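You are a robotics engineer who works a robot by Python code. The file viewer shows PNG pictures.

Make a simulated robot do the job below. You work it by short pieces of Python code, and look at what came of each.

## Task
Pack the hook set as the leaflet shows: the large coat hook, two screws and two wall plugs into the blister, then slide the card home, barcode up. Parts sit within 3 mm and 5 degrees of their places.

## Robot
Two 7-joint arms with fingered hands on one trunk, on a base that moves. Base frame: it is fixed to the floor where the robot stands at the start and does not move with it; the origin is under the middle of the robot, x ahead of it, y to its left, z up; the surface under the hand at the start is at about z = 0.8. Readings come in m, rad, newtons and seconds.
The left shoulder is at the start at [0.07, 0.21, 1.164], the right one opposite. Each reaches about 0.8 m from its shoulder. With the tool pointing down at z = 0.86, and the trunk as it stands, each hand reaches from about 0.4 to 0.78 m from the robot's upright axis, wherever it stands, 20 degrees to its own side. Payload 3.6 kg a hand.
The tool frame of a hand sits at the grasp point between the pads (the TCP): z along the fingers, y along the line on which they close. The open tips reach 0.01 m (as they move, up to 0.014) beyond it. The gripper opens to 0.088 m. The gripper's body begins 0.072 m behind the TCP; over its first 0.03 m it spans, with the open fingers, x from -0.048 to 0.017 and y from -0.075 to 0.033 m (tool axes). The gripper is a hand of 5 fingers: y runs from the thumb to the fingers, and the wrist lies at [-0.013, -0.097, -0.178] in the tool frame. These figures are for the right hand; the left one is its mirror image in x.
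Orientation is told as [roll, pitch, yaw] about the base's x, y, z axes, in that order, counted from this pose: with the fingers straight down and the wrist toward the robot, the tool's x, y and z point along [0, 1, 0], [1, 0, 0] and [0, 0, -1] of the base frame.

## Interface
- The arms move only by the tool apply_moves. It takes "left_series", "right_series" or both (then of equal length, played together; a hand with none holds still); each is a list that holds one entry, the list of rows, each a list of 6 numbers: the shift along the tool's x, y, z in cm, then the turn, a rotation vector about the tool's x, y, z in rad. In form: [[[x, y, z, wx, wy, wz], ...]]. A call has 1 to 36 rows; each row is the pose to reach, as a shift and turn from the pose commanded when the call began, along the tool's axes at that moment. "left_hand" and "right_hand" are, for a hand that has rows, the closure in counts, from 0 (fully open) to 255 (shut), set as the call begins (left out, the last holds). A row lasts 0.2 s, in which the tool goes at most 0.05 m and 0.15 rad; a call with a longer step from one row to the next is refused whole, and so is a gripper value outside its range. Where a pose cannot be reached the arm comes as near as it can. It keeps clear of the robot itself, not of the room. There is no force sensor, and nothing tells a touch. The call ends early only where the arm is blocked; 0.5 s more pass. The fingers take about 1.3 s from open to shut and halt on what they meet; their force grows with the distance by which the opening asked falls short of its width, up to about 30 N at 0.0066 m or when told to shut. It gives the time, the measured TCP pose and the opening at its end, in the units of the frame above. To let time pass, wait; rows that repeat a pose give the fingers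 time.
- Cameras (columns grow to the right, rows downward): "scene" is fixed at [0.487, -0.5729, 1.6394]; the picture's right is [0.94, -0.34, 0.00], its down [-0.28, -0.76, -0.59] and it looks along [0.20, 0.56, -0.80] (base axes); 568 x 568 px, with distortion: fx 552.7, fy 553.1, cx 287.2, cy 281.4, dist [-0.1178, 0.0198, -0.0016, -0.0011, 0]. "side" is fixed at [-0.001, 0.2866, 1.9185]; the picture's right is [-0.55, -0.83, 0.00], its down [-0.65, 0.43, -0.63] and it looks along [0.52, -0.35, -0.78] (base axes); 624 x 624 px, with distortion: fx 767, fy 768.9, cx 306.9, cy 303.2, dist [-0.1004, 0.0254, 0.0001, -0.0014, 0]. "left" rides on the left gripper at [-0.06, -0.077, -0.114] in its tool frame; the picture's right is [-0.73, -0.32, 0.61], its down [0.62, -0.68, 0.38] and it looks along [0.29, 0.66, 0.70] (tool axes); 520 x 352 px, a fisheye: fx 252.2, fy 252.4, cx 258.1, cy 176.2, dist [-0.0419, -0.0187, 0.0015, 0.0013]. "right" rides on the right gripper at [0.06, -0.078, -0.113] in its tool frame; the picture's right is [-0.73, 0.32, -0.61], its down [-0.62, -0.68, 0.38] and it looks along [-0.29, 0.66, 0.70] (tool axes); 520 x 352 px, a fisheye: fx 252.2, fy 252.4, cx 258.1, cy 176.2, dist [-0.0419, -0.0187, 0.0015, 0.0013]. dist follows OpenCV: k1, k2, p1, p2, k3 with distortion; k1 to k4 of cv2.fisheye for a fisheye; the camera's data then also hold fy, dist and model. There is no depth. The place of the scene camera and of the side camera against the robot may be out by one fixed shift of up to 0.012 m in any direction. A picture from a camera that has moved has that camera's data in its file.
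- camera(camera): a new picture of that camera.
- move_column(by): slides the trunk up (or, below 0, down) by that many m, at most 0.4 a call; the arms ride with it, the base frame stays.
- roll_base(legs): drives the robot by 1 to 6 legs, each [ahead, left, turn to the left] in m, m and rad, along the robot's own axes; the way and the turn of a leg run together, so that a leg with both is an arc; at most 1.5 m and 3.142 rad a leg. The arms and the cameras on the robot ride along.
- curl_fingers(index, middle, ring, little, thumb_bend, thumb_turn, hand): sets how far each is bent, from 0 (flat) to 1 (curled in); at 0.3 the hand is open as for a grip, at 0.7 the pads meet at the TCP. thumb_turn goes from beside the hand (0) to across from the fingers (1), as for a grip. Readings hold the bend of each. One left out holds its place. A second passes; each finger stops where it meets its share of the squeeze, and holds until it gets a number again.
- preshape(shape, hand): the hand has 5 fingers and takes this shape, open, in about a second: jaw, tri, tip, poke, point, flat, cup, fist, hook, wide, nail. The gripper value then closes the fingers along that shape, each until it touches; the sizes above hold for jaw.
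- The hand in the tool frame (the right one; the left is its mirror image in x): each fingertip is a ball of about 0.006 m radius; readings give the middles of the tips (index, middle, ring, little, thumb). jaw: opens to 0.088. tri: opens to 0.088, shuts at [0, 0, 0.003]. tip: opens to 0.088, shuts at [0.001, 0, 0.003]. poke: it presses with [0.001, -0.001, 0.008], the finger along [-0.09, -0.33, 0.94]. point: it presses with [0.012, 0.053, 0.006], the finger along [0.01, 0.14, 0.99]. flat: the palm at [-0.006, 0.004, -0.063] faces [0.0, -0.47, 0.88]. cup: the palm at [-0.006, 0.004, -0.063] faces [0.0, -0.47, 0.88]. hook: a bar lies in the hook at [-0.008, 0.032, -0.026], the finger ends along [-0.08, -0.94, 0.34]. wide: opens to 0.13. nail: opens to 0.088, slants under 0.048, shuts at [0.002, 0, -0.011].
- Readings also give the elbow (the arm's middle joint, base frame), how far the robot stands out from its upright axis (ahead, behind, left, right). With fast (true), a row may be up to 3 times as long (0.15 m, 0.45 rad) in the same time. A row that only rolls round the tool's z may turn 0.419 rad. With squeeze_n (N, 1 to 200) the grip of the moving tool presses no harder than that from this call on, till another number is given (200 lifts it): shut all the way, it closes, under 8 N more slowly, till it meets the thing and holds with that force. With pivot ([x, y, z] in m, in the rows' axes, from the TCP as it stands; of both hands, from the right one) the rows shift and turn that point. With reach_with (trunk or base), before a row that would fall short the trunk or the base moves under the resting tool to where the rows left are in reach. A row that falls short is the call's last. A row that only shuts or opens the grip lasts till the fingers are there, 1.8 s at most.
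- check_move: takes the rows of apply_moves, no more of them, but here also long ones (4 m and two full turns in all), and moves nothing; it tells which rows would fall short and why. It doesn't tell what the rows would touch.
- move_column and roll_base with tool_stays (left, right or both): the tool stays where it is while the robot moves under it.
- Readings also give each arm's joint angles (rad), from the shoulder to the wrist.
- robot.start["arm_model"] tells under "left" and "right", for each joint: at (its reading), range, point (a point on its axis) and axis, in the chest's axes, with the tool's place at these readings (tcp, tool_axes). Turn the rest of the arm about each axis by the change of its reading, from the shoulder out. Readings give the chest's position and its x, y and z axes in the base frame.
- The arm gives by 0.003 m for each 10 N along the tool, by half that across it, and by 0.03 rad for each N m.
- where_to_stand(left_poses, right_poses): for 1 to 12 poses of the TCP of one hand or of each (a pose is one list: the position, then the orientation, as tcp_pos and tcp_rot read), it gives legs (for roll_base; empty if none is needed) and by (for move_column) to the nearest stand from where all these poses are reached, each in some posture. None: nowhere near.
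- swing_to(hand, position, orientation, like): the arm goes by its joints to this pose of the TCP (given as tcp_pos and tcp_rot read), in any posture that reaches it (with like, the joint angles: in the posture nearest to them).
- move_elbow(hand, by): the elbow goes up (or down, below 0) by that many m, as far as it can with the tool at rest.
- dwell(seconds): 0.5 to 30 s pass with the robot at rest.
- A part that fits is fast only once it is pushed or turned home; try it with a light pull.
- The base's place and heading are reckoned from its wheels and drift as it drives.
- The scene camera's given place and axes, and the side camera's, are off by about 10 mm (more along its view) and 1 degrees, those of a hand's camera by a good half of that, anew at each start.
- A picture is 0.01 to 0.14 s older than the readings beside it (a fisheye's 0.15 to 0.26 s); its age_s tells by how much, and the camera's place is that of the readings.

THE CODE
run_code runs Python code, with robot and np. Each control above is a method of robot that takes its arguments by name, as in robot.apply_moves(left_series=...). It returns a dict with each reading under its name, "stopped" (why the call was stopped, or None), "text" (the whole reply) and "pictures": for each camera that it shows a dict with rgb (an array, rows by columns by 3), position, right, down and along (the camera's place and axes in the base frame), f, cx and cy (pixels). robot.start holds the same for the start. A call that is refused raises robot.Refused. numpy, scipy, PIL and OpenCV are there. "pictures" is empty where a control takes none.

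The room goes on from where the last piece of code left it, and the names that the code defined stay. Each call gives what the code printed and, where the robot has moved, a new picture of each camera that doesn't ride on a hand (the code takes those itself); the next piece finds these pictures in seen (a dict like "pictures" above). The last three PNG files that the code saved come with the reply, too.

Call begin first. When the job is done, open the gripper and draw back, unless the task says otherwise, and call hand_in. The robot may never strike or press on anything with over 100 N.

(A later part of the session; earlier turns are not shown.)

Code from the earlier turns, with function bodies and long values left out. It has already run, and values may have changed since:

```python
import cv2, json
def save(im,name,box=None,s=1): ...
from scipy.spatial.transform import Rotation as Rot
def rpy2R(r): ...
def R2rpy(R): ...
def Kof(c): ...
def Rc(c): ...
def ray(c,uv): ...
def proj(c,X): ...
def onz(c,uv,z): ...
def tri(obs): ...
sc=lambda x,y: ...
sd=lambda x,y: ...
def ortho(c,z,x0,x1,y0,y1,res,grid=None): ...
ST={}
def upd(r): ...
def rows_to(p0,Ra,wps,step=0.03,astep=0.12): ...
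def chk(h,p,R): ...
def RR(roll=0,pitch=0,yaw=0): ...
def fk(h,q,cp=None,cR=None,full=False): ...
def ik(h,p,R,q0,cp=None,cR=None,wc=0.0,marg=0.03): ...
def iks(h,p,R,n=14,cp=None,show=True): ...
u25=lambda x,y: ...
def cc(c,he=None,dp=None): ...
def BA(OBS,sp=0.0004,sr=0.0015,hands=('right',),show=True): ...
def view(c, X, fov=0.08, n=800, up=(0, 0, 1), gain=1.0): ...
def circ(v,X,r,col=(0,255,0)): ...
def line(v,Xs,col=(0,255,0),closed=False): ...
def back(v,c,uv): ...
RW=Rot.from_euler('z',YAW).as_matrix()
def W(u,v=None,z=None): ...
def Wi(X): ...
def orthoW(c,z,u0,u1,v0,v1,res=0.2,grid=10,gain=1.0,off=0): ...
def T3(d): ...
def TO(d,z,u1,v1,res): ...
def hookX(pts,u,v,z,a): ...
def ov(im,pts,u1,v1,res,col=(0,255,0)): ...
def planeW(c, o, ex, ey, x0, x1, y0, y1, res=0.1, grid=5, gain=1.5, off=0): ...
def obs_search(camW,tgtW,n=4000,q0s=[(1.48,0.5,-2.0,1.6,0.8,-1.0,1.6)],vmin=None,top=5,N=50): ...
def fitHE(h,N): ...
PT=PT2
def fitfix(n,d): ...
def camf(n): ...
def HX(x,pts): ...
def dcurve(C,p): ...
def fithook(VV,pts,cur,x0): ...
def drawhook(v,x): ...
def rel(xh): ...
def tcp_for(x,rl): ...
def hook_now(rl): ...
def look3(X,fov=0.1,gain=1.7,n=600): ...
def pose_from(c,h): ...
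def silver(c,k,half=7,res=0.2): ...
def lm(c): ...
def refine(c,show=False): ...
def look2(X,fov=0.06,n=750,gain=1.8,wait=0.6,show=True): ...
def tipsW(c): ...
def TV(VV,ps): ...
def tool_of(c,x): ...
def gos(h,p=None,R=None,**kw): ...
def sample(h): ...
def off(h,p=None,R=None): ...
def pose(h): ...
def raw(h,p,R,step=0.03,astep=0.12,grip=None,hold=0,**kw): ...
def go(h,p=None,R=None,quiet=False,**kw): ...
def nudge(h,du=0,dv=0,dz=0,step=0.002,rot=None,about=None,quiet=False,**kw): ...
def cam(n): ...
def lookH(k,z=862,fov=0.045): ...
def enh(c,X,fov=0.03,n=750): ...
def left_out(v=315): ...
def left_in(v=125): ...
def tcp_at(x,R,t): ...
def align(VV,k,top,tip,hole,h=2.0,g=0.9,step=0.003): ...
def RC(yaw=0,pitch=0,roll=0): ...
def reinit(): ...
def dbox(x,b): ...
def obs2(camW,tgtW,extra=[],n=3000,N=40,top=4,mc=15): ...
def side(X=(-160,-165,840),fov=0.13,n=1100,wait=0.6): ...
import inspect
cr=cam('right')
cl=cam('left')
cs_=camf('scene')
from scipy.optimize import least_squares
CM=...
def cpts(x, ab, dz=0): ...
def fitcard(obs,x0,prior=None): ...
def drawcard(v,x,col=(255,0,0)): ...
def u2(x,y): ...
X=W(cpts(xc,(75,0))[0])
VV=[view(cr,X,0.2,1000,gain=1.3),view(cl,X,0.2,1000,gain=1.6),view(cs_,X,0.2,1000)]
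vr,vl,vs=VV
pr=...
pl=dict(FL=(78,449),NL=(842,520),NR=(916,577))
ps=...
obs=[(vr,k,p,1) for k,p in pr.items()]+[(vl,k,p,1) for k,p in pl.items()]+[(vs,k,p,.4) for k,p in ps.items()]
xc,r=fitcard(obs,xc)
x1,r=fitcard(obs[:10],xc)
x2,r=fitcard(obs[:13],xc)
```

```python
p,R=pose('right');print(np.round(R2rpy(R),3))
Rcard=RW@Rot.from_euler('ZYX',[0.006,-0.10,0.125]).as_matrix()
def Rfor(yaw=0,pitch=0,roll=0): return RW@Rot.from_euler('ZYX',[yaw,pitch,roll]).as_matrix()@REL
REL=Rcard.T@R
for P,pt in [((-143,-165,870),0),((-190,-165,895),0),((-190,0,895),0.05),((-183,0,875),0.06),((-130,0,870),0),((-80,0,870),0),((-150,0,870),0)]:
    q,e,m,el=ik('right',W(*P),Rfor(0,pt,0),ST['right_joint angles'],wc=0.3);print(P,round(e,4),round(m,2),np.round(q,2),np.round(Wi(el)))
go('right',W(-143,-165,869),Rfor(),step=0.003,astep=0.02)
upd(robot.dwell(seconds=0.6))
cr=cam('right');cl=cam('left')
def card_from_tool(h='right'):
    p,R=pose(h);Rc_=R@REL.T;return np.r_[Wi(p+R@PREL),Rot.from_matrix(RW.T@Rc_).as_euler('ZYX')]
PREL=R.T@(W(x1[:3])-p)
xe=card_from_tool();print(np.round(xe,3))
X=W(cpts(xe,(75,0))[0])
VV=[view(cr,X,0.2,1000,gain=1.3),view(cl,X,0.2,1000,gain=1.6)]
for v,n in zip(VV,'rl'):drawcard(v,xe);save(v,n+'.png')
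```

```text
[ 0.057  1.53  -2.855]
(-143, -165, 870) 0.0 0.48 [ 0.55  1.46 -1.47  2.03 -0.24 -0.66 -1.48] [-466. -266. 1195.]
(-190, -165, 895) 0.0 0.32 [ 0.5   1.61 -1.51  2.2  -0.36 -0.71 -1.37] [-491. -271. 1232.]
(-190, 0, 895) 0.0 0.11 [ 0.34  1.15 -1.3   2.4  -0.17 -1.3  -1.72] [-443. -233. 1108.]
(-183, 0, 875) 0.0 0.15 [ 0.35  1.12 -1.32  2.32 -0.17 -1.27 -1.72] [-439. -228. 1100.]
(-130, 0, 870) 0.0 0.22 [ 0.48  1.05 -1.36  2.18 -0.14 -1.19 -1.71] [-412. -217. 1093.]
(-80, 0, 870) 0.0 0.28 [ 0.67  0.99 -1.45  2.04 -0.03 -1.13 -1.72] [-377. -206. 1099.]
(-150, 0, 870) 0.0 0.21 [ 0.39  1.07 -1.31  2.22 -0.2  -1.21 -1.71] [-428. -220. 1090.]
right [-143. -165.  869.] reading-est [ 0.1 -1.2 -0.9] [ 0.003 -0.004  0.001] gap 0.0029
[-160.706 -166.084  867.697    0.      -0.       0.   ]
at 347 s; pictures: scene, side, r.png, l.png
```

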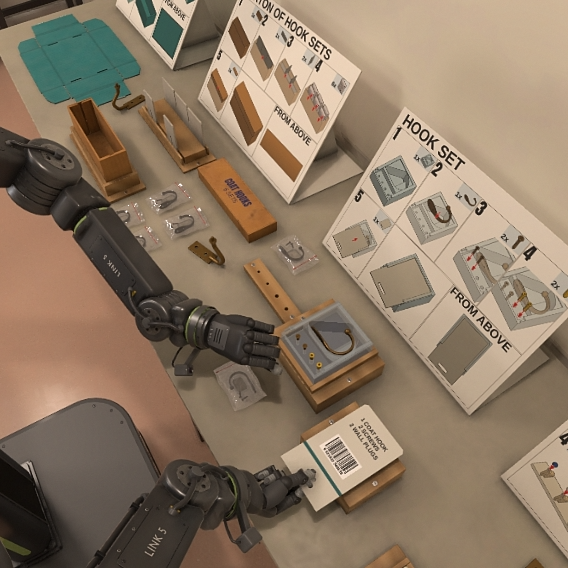

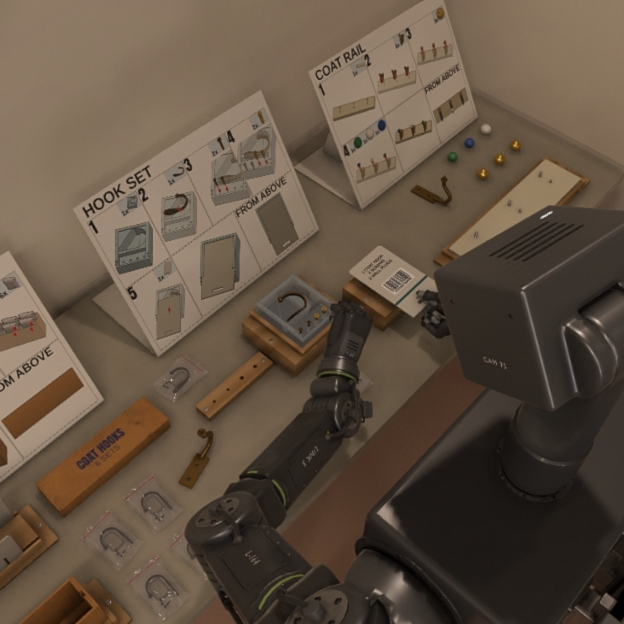

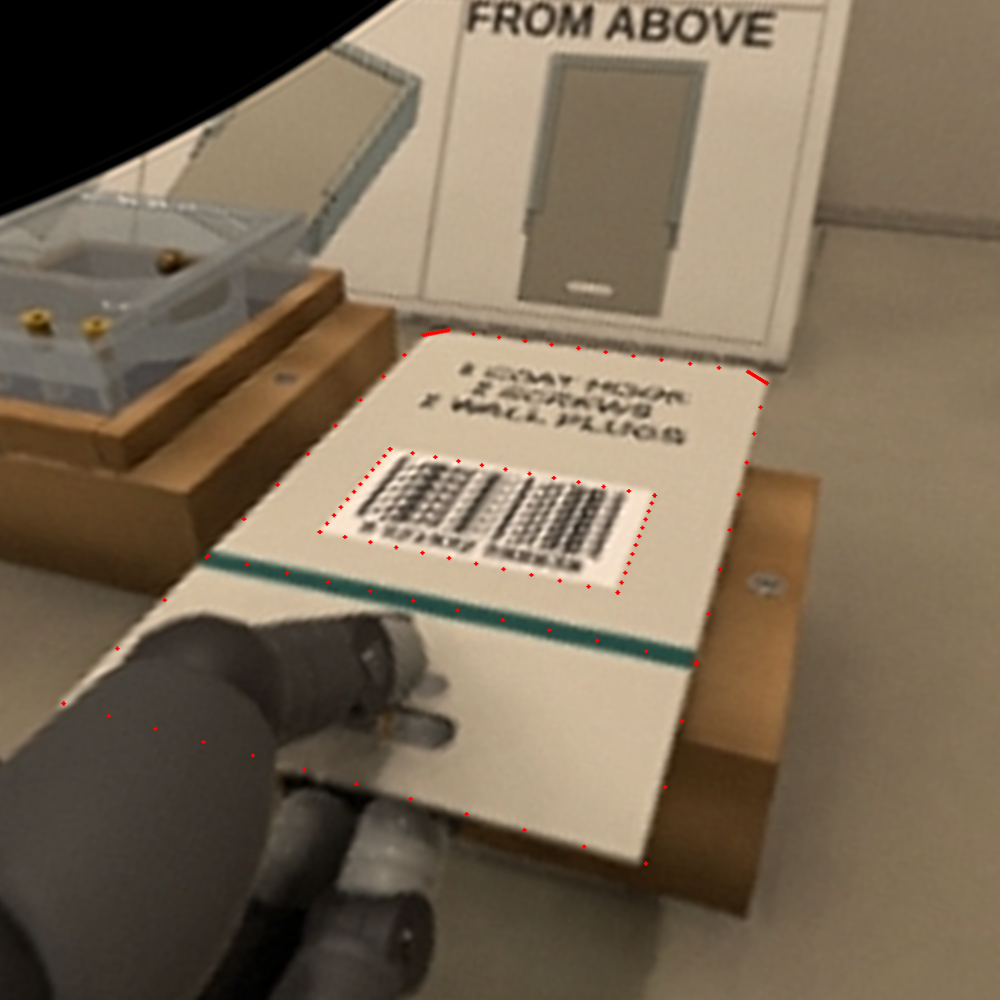

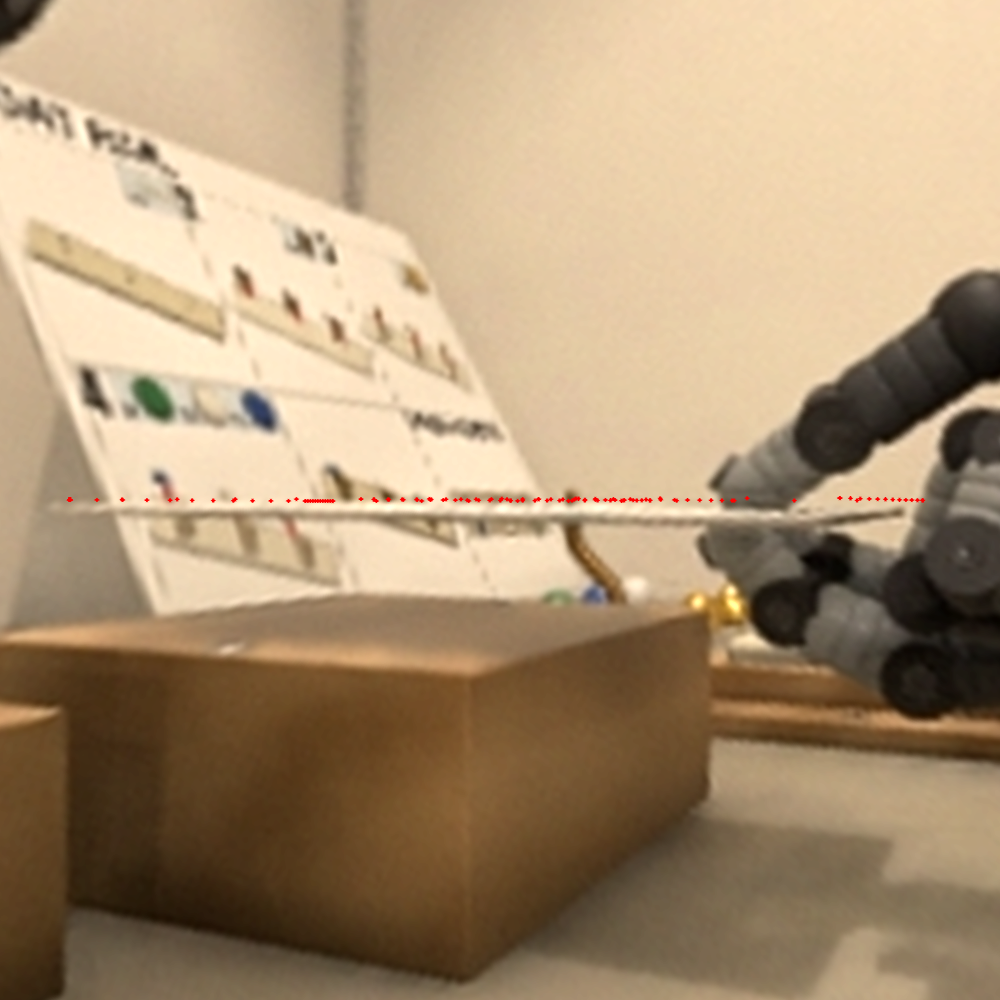

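```python
pl0,Rl0=pose('left');Rl1=rpy2R([0.63,-0.8,-0.96])
way=[(W(-90,-15,985),Rl0),(W(10,110,975),Rl1),(W(32,106,925),Rl1)]
q=ST['left_joint angles']
for p_,R_ in way+[(W(32,106,906),Rl1)]:
    q,e,m,el=ik('left',p_,R_,q,wc=0.3);print(round(e,4),round(m,2),np.round(q,2),np.round(Wi(el)))
for p_,R_ in way: go('left',p_,R_,step=0.02,astep=0.08)
upd(robot.dwell(seconds=0.6))
cl=cam('left');save(cl,'l.png',s=2.5);print(np.round(Wi(cl['position'])),lm(cl))
```

```text
0.0 0.42 [ 0.72  0.02 -1.45  1.4  -1.42 -0.46  1.48] [-282.  430. 1020.]
0.0 0.65 [ 0.75  0.24 -1.28  1.53 -0.75 -0.48  1.12] [-272.  500. 1032.]
0.0 0.54 [ 0.67  0.14 -1.19  1.27 -1.16 -0.33  1.43] [-286.  470. 1015.]
0.0 0.53 [ 0.68  0.13 -1.24  1.2  -1.33 -0.35  1.63] [-285.  465. 1015.]
left [-90. -15. 985.] reading-est [-2.  -1.2  0.1] [ 0.    -0.001  0.001] gap 0.0
left [ 10. 110. 975.] reading-est [-1.   0.2 -0.5] [-0.003  0.001  0.001] gap 0.0
left [ 32. 106. 925.] reading-est [-0.4  0.7 -0.5] [-0.003 -0.     0.002] gap 0.0
[-110.  151.  907.] {'B': array([2.5, 0.2])}
at 352 s; pictures: scene, side, l.png
```

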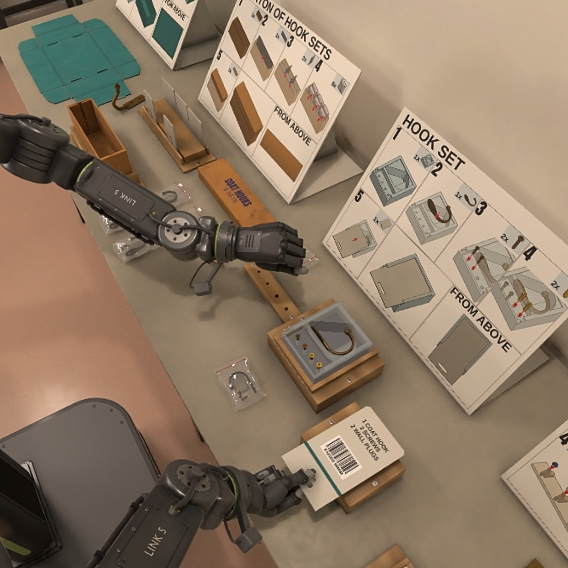

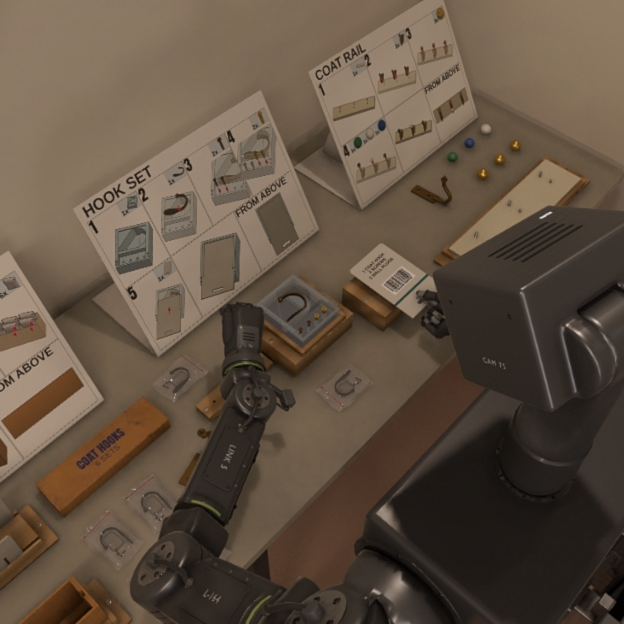

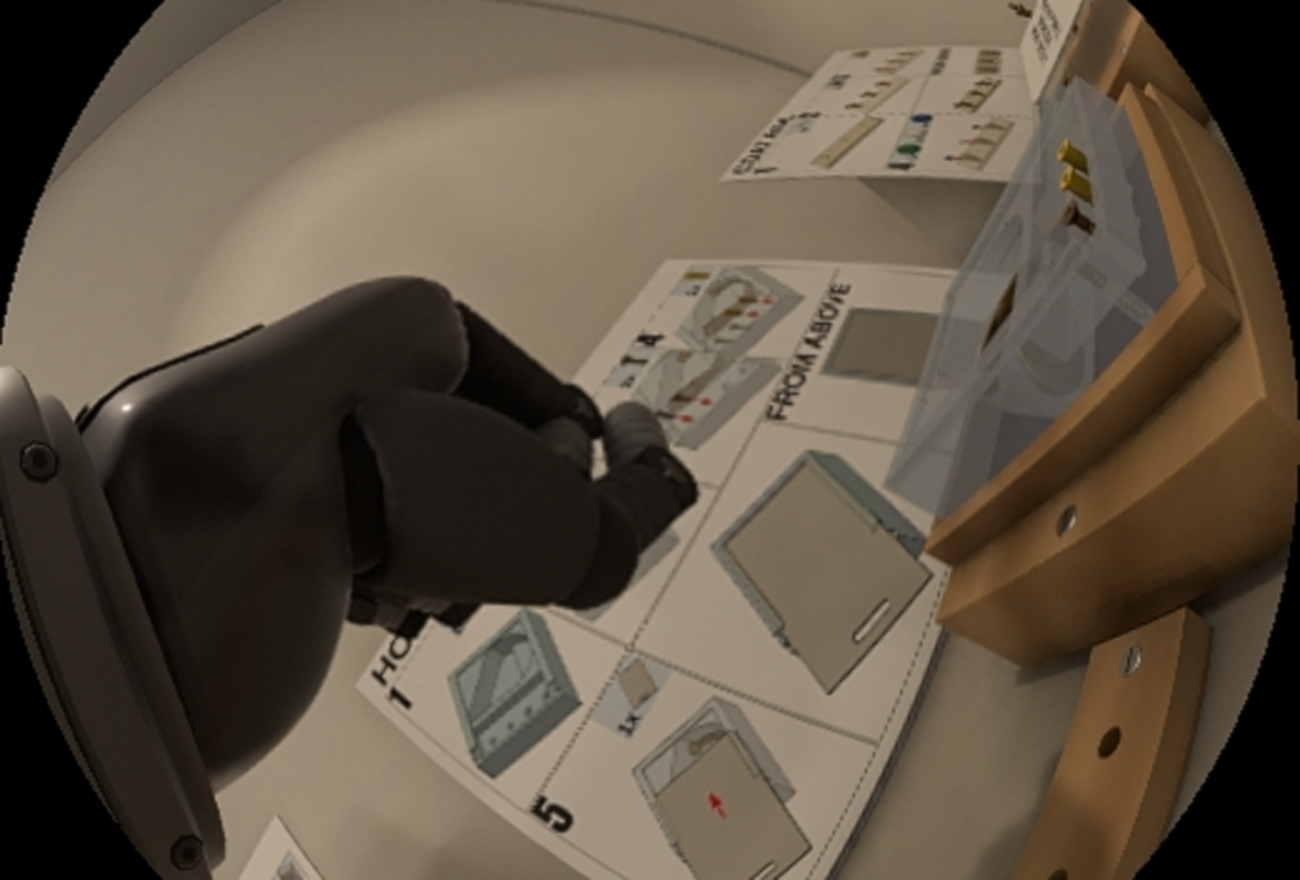

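```python
go('right',W(-183,-160,890),Rfor(),step=0.008)
go('right',W(-183,1,888),Rfor(),step=0.012)
upd(robot.dwell(seconds=0.6))
cr=cam('right');cl=cam('left');print(lm(cr),lm(cl),np.round(Wi(cr['position'])))
xe=card_from_tool();print(np.round(xe,3))
VV=[view(cr,W(-45,0,872),0.16,1100,gain=1.4),view(cl,W(-45,10,872),0.13,1100,gain=1.6),view(cr,W(cpts(xe,(75,0))[0]),0.2,1000,gain=1.3)]
for v,n in zip(VV,['r','l','r2']):drawcard(v,xe);save(v,n+'.png')
```

```text
right [-183. -160.  890.] reading-est [ 0.4 -0.7  0.8] [ 0.004 -0.003  0.   ] gap 0.0021
right [-183.    1.  888.] reading-est [ 0.1 -0.2  1. ] [ 0.002 -0.004  0.   ] gap 0.0026
{} {'B': array([2.5, 0.1])} [-284.  -47.  988.]
[-200.662   -0.089  887.486    0.      -0.003    0.002]
at 358 s; pictures: scene, side, r.png, l.png, r2.png
```

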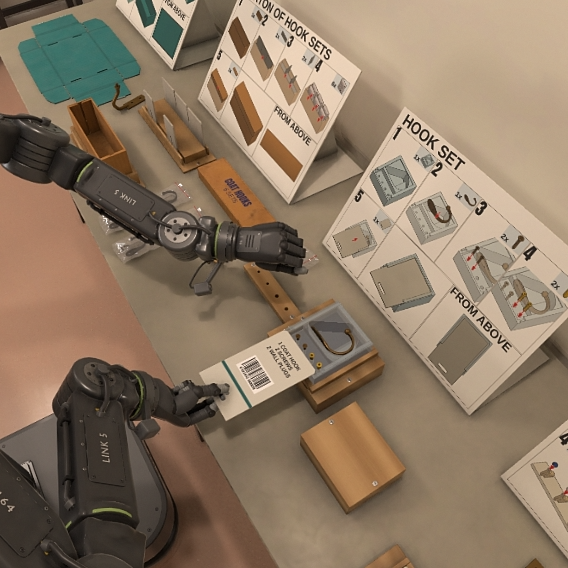

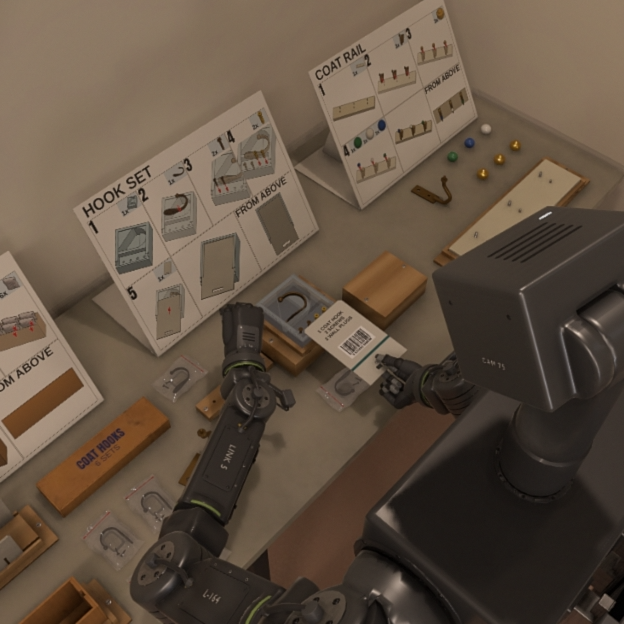

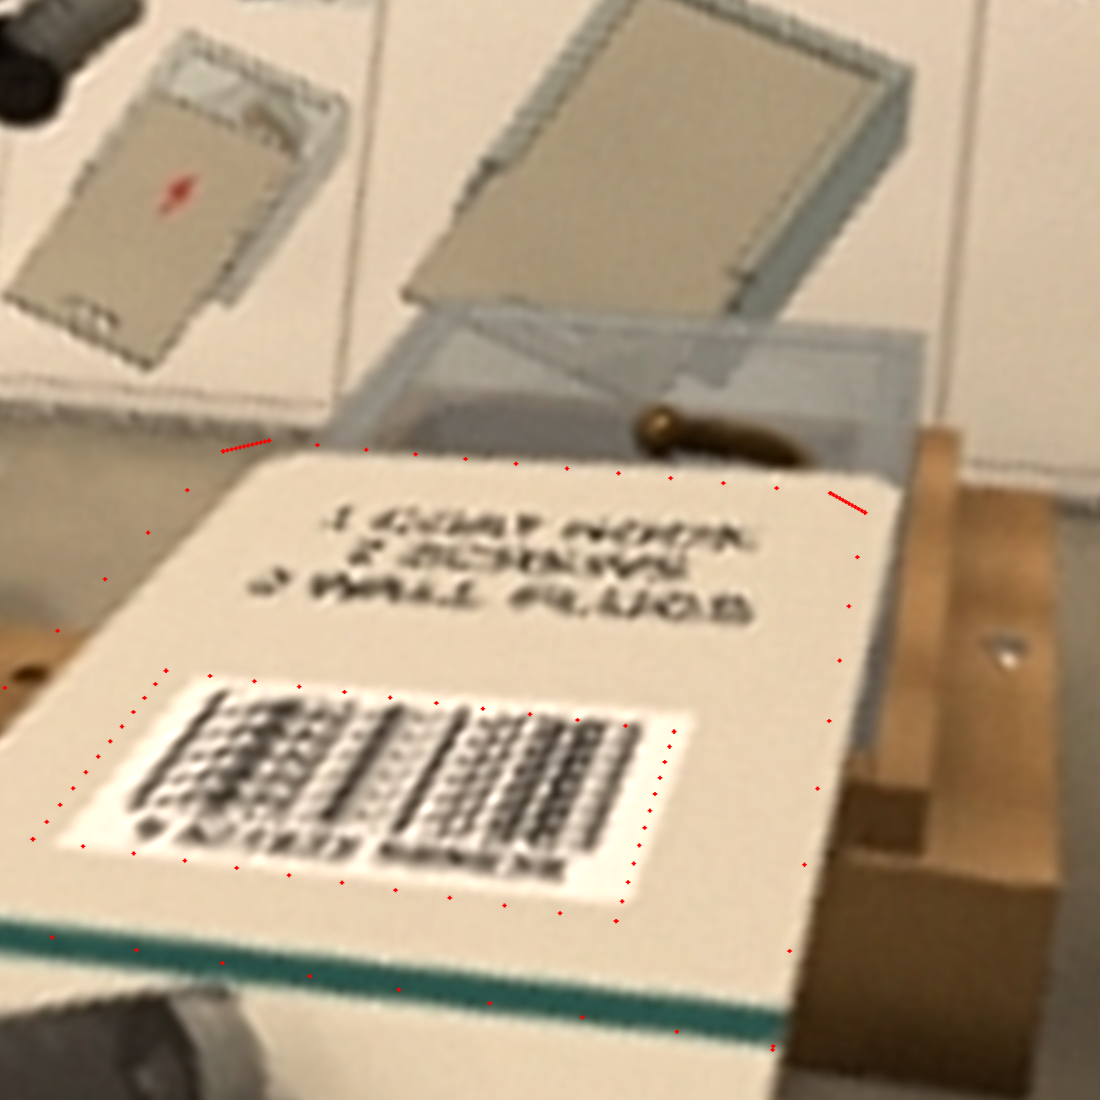

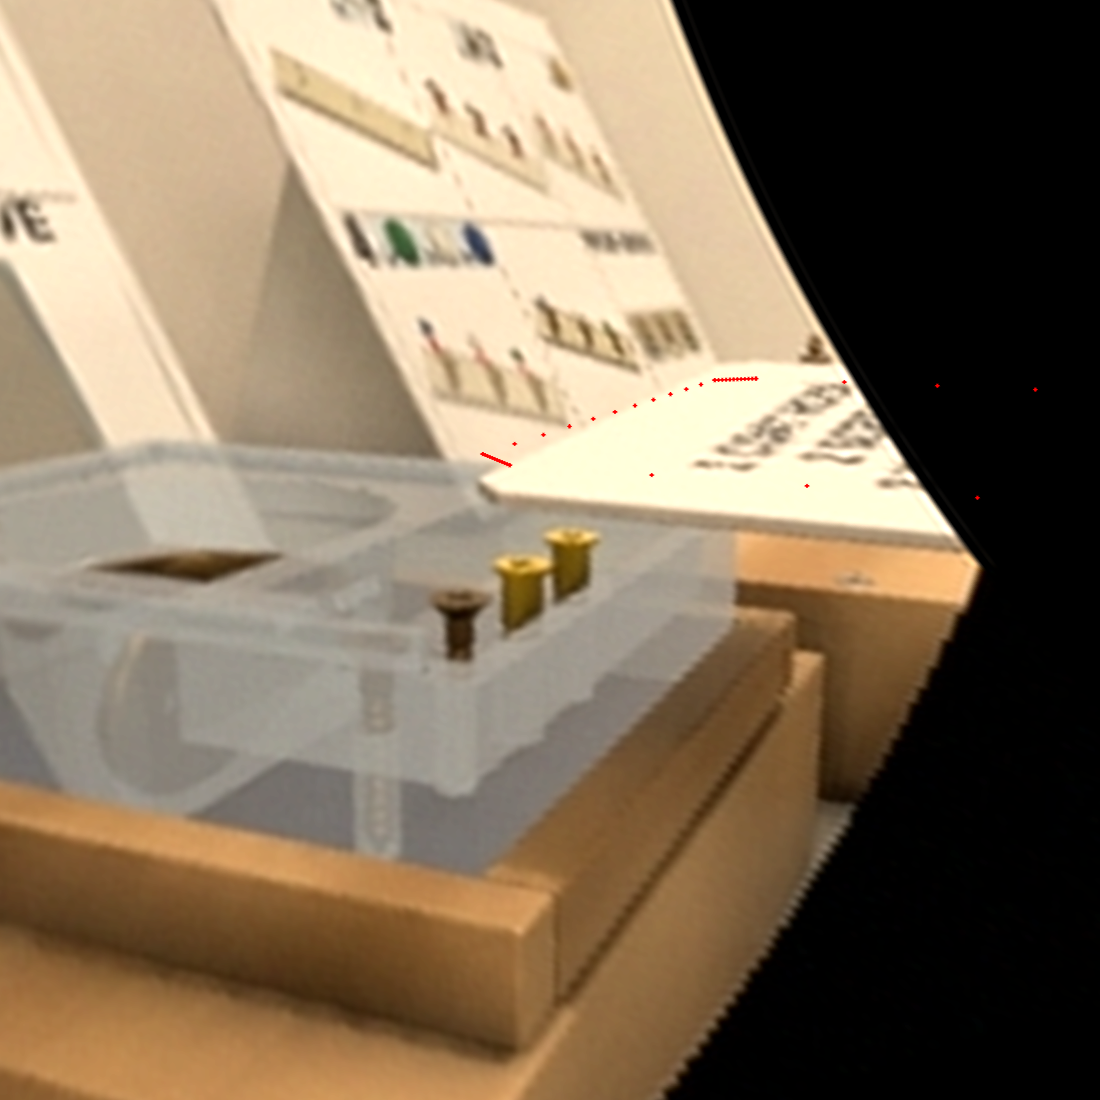

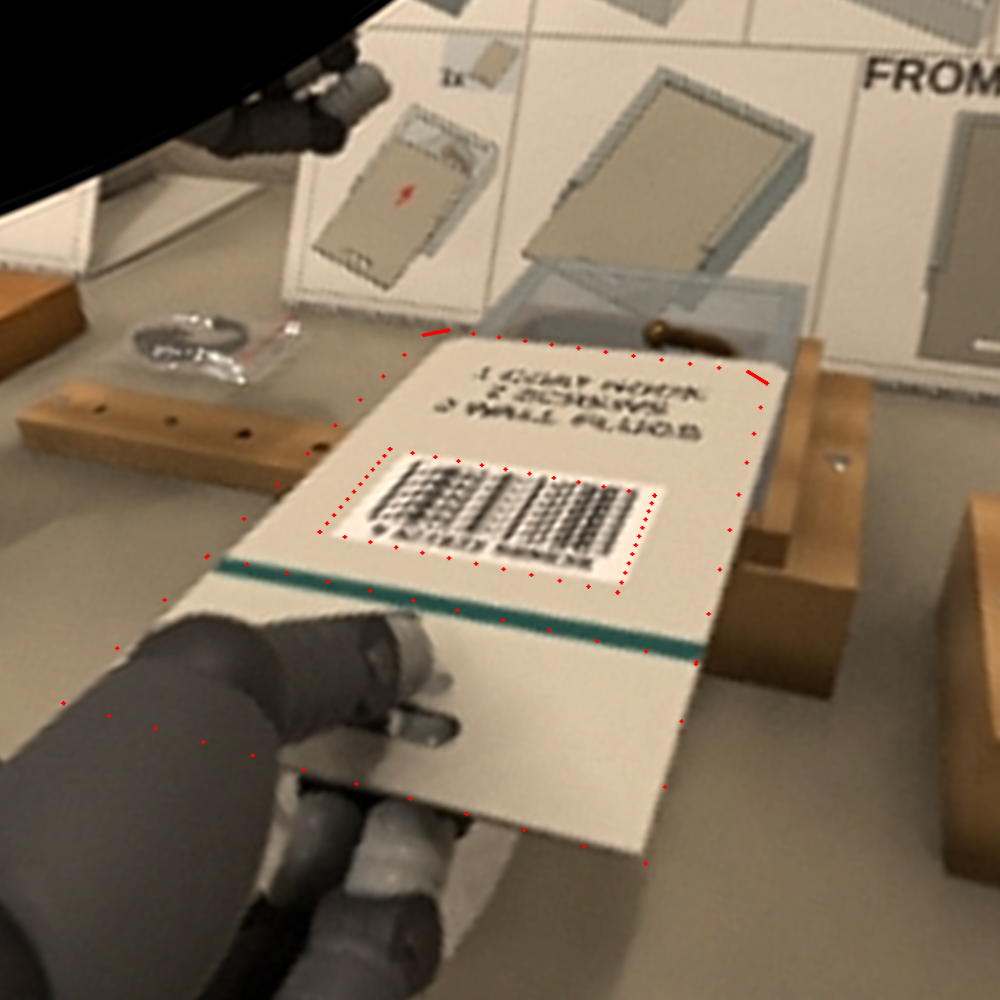

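```python
from scipy.ndimage import map_coordinates,gaussian_filter1d
def gray(c): return np.asarray(c['rgb']).astype(float).mean(2)
# edge samples: (a,b), outward normal in card plane, sign (+1: brighter inside)
ES=[]
for a in np.arange(44,143,4): ES+=[((a,45),(0,1),'e'),((a,-45),(0,-1),'e')]
for a in np.arange(3,36,4): ES+=[((a,-45),(0,-1),'e')]
for a in np.arange(24,36,4): ES+=[((a,45),(0,1),'e')]
for b in np.arange(-37,38,4): ES+=[((150,b),(1,0),'e')]
for b in np.arange(-42,-16,4): ES+=[((0,b),(-1,0),'e')]
for b in np.arange(-42,43,4): ES+=[((40,b),(1,0),'s')]
for a in np.arange(56,85,4): ES+=[((a,29),(0,1),'l'),((a,-29),(0,-1),'l')]
def edgefit(c,x0,rng_=(4,2.5,1.5),amax=200,pw=(.05,.05,.05,5,5,5),ret=False):
    c=cc(c);G=gray(c);x=x0.copy()
    E=[e for e in ES if e[0][0]<=amax]
    ab=np.array([e[0] for e in E],float);nn=np.array([e[1] for e in E],float)
    for Rg in rng_:
        uv=proj(c,W(cpts(x,ab)));t=proj(c,W(cpts(x,ab+0.5*nn[:,::-1])))-uv;t/=np.linalg.norm(t,axis=1)[:,None]
        n=np.c_[-t[:,1],t[:,0]];n*=np.sign(((proj(c,W(cpts(x,ab+0.5*nn)))-uv)*n).sum(1))[:,None]
        s=np.arange(-Rg-2,Rg+2.01,0.1);tg=[];w=[]
        for i,e in enumerate(E):
            pr_=np.mean([map_coordinates(G,(uv[i]+k*t[i]+s[:,None]*n[i])[:,::-1].T,order=3,prefilter=False,mode='nearest') for k in(-1,0,1)],0)
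            sc=-np.gradient(pr_)*10 if e[2]!='s' else (np.mean(pr_)-pr_)/2
            sc=np.where(np.abs(s)<=(Rg if e[2]!='l' else min(Rg,1.5)),sc,-99);j=np.argmax(sc);tg.append(uv[i]+s[j]*n[i]);w.append(min(max(sc[j],0)/10,1)*(e[2]!='l' or Rg<3))
        tg=np.array(tg);w=np.array(w)
        f=lambda y:np.r_[((proj(c,W(cpts(y,ab)))-tg)*n).sum(1)*w,(y-x0)*np.array(pw)]
        so=least_squares(f,x,x_scale=[1,1,1,.01,.01,.01],loss='soft_l1',f_scale=0.3);x=so.x
    r=f(x)[:-6];return (x,np.sqrt(np.mean(r**2))) if not ret else (x,r,E)
xg=xe+np.array([0,0,0,-0.03,0,-0.05])
xf,r,E=edgefit(cr,xg,ret=True);print(np.round(xf,3),np.sqrt(np.mean(r**2)))
for k in 'esl':print(k,np.round([a for a,e in zip(r,E) if e[2]==k],1).tolist())
def marks(v,keys=None):
    for k,X in PT.items():
        if k[0] in 'c' or k[:2]=='bc':continue
        if (X-v['position'])@v['along']<0.02:continue
        q=proj(v,X)[0]
        if 0<q[0]<v['rgb'].shape[1] and 0<q[1]<v['rgb'].shape[0]:
            cv2.circle(v['rgb'],(int(round(q[0])),int(round(q[1]))),3,(0,255,0),-1);cv2.putText(v['rgb'],k,(int(q[0])+5,int(q[1])-5),0,0.5,(0,255,0),1)
def rect(v,u0,u1,v0,v1,z,col=(0,255,255)):
    P=np.array([[u0,v0,z],[u1,v0,z],[u1,v1,z],[u0,v1,z],[u0,v0,z]],float)
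    for a,b in zip(P[:-1],P[1:]):
        for q in proj(v,W(np.linspace(a,b,23))): cv2.circle(v['rgb'],tuple(int(round(t*16)) for t in q),20,col,-1,cv2.LINE_AA,4)
VV=[view(cr,W(-50,0,860),0.36,1200,gain=1.4),view(cl,W(-10,45,850),0.2,1200,gain=1.6)]
for v,n in zip(VV,['r','l']):drawcard(v,xf);marks(v);rect(v,-56,58,-49,49,868);rect(v,-64,64,-56,56,850,(0,0,255));save(v,n+'.png')
```

```text
[-201.662    0.203  888.586   -0.035   -0.005   -0.072] 0.19307945184733252
e [-0.4, -0.2, -0.1, -0.1, 0.1, -0.1, 0.0, -0.1, -0.2, -0.0, -0.2, -0.2, 0.0, -0.0, 0.1, -0.3, 0.0, -0.0, -0.1, 0.1, -0.3, -0.0, -0.1, -0.0, -0.1, -0.0, 0.0, -0.1, -0.1, -0.0, 0.0, -0.0, 0.0, -0.0, -0.1, -0.1, 0.0, -0.0, -0.1, -0.1, 0.1, -0.2, 0.0, -0.2, 0.0, -0.0, -0.1, 0.1, -0.1, 0.1, 0.1, 0.1, 0.1, 0.1, -0.1, 0.1, -0.0, -0.1, -0.1, -0.4, 0.0, -0.2, 0.2, 0.1, -0.1, -0.3, -0.6, -0.8, -0.2, -0.0, -0.0, 0.1, -0.0, 0.1, -0.0, 0.1, -0.0, -0.1, -0.1, 0.1, 0.0, 0.5, 0.3, 0.4, 0.3, 0.6, -0.0, 0.1]
s [0.3, 0.3, 0.0, 0.3, 0.2, 0.1, 0.3, 0.1, 0.0, 0.3, 0.1, 0.0, -0.1, 0.1, 0.0, 0.1, 0.1, 0.0, 0.0, 0.2, 0.0, 0.1]
l [0.0, 0.1, 0.1, 0.2, 0.2, 0.1, 0.4, 0.2, 0.4, 0.1, 0.4, 0.2, 0.3, 0.1, 0.2, -0.0]
at 358 s; pictures: r.png, l.png
```

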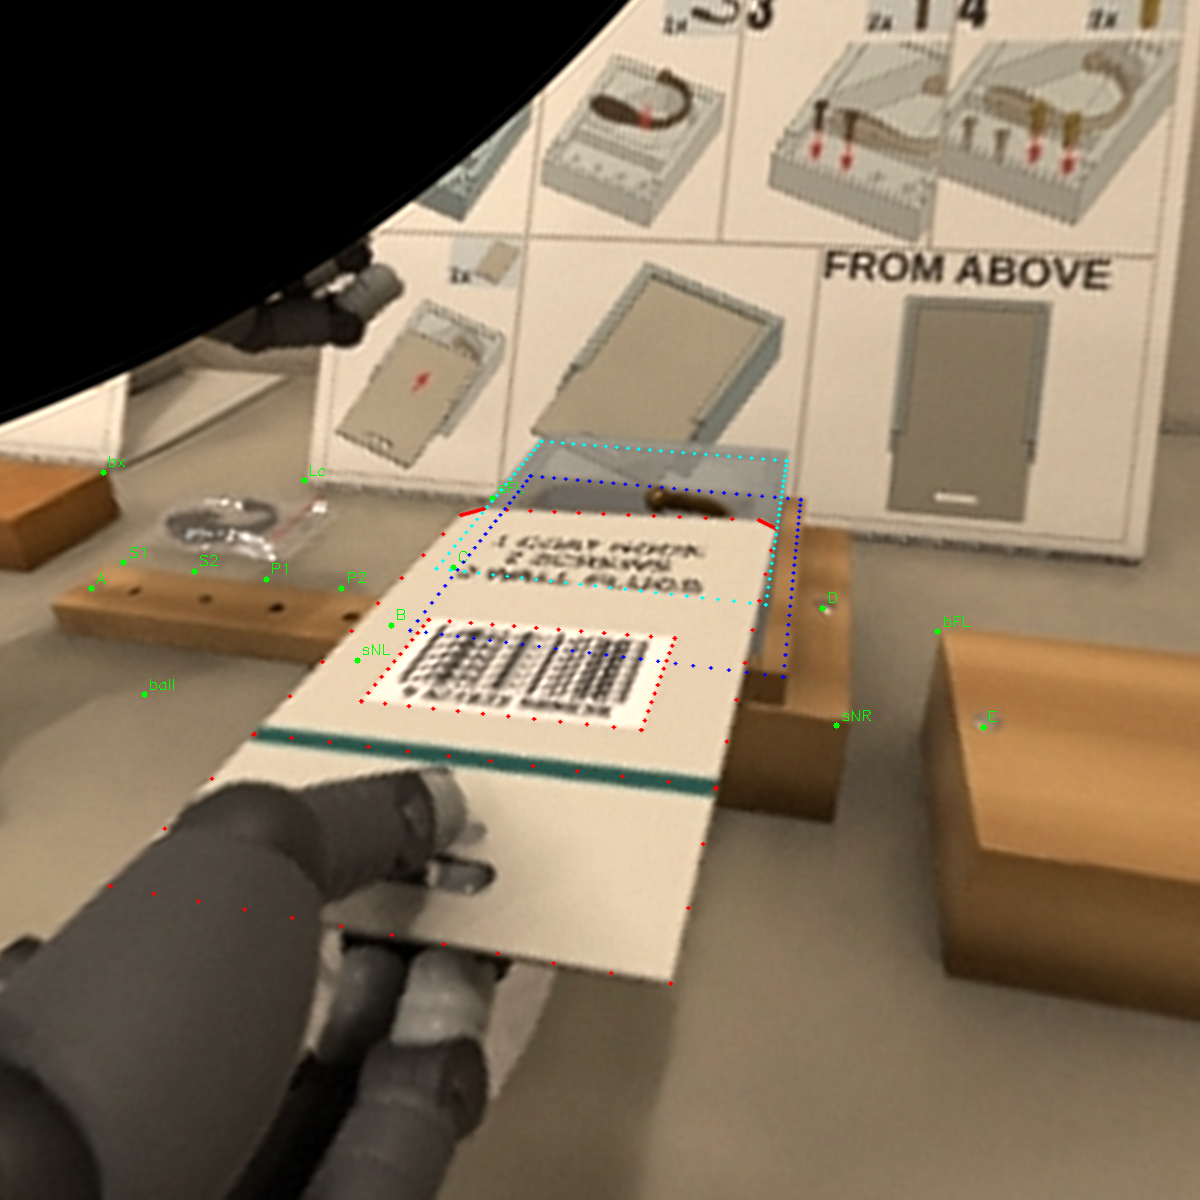

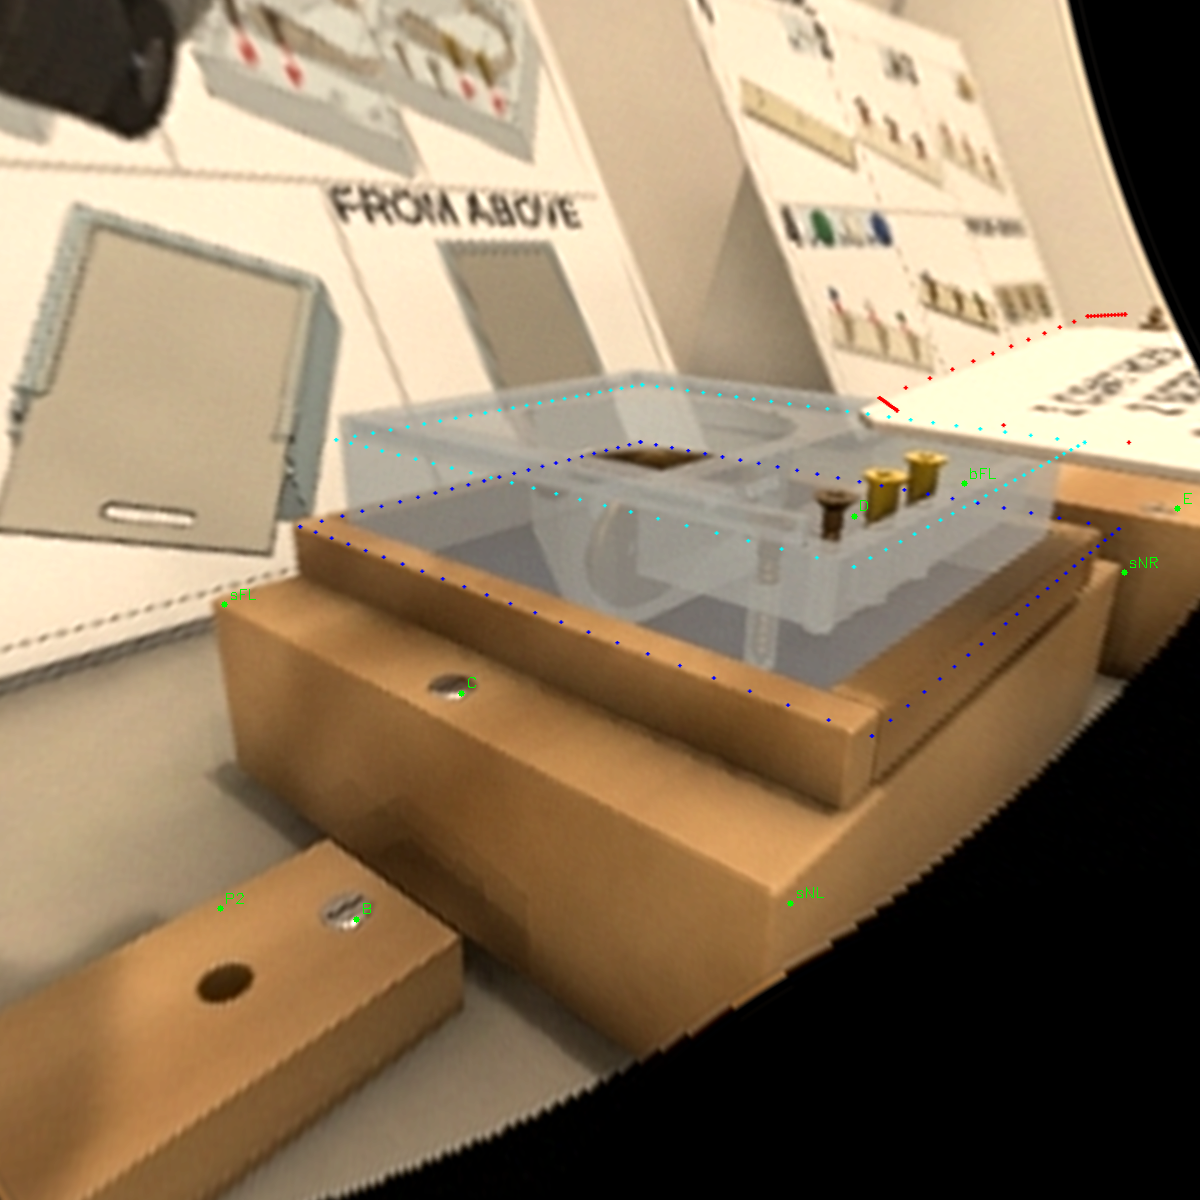

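```python
def camfix(c,v,picks,sp=2.0,sr=0.008):
    # picks in virtual view v -> native pixels, then 6-dof correction with prior
    c0=dict(c);c0['dp']=c.get('dp',np.zeros(6));cq=cc(c0)
    nat={k:proj(cq,cq['position']+ray(v,p)[0])[0] for k,p in picks.items()}
    return camfix2(c,nat,sp,sr),nat
def camfix2(c,nat,sp=2.0,sr=0.008):
    def f(d):
        q=cc(c,dp=np.r_[d[:3]/1000,d[3:]]);return np.r_[np.concatenate([(proj(q,PT[k])[0]-p)/(0.5 if k in 'ABCDEF' else 1.0) for k,p in nat.items()]),d[:3]/sp,d[3:]/sr]
    s=least_squares(f,np.zeros(6),x_scale=[1,1,1,.01,.01,.01],loss='soft_l1');c['dp']=np.r_[s.x[:3]/1000,s.x[3:]]
    print(c['name'],np.round(RW.T@s.x[:3],1),np.round(RW.T@s.x[3:],4),{k:np.round(proj(cc(c),PT[k])[0]-p,1).tolist() for k,p in nat.items()});return c['dp']
dpl,natl=camfix(cl,VV[1],dict(B=(348,911),C=(453,686),sNL=(773,893),sFL=(214,600),E=(1158,508)))
dpr,natr=camfix(cr,VV[0],dict(D=(825,607),E=(989,718),bx=(105,473),bFL=(944,630)))
xf,e=edgefit(cr,xf);print(np.round(xf,3),e)
VV=[view(cr,W(-45,0,872),0.16,1100,gain=1.3),view(cl,W(-45,15,872),0.09,1200,gain=1.25)]
save(VV[1],'l0.png')
for v,n in zip(VV,['r','l']):drawcard(v,xf);marks(v);rect(v,-56,58,-49,49,868);rect(v,-64,64,-56,56,850,(0,0,255));save(v,n+'.png')
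```

```text
left [-1.7  0.2 -0.3] [-0.0025  0.0056 -0.0082] {'B': [-0.1, -0.1], 'C': [0.1, 0.4], 'sNL': [-0.1, -0.4], 'sFL': [0.3, -0.5], 'E': [0.0, -0.2]}
right [-1.   1.2 -1.1] [ 0.0049 -0.0033 -0.0017] {'D': [-0.5, 0.3], 'E': [0.7, -0.5], 'bx': [-0.1, -0.2], 'bFL': [0.1, 1.0]}
[-202.714    1.43   887.422   -0.036   -0.008   -0.067] 0.1934752228209205
at 358 s; pictures: l0.png, r.png, l.png
```

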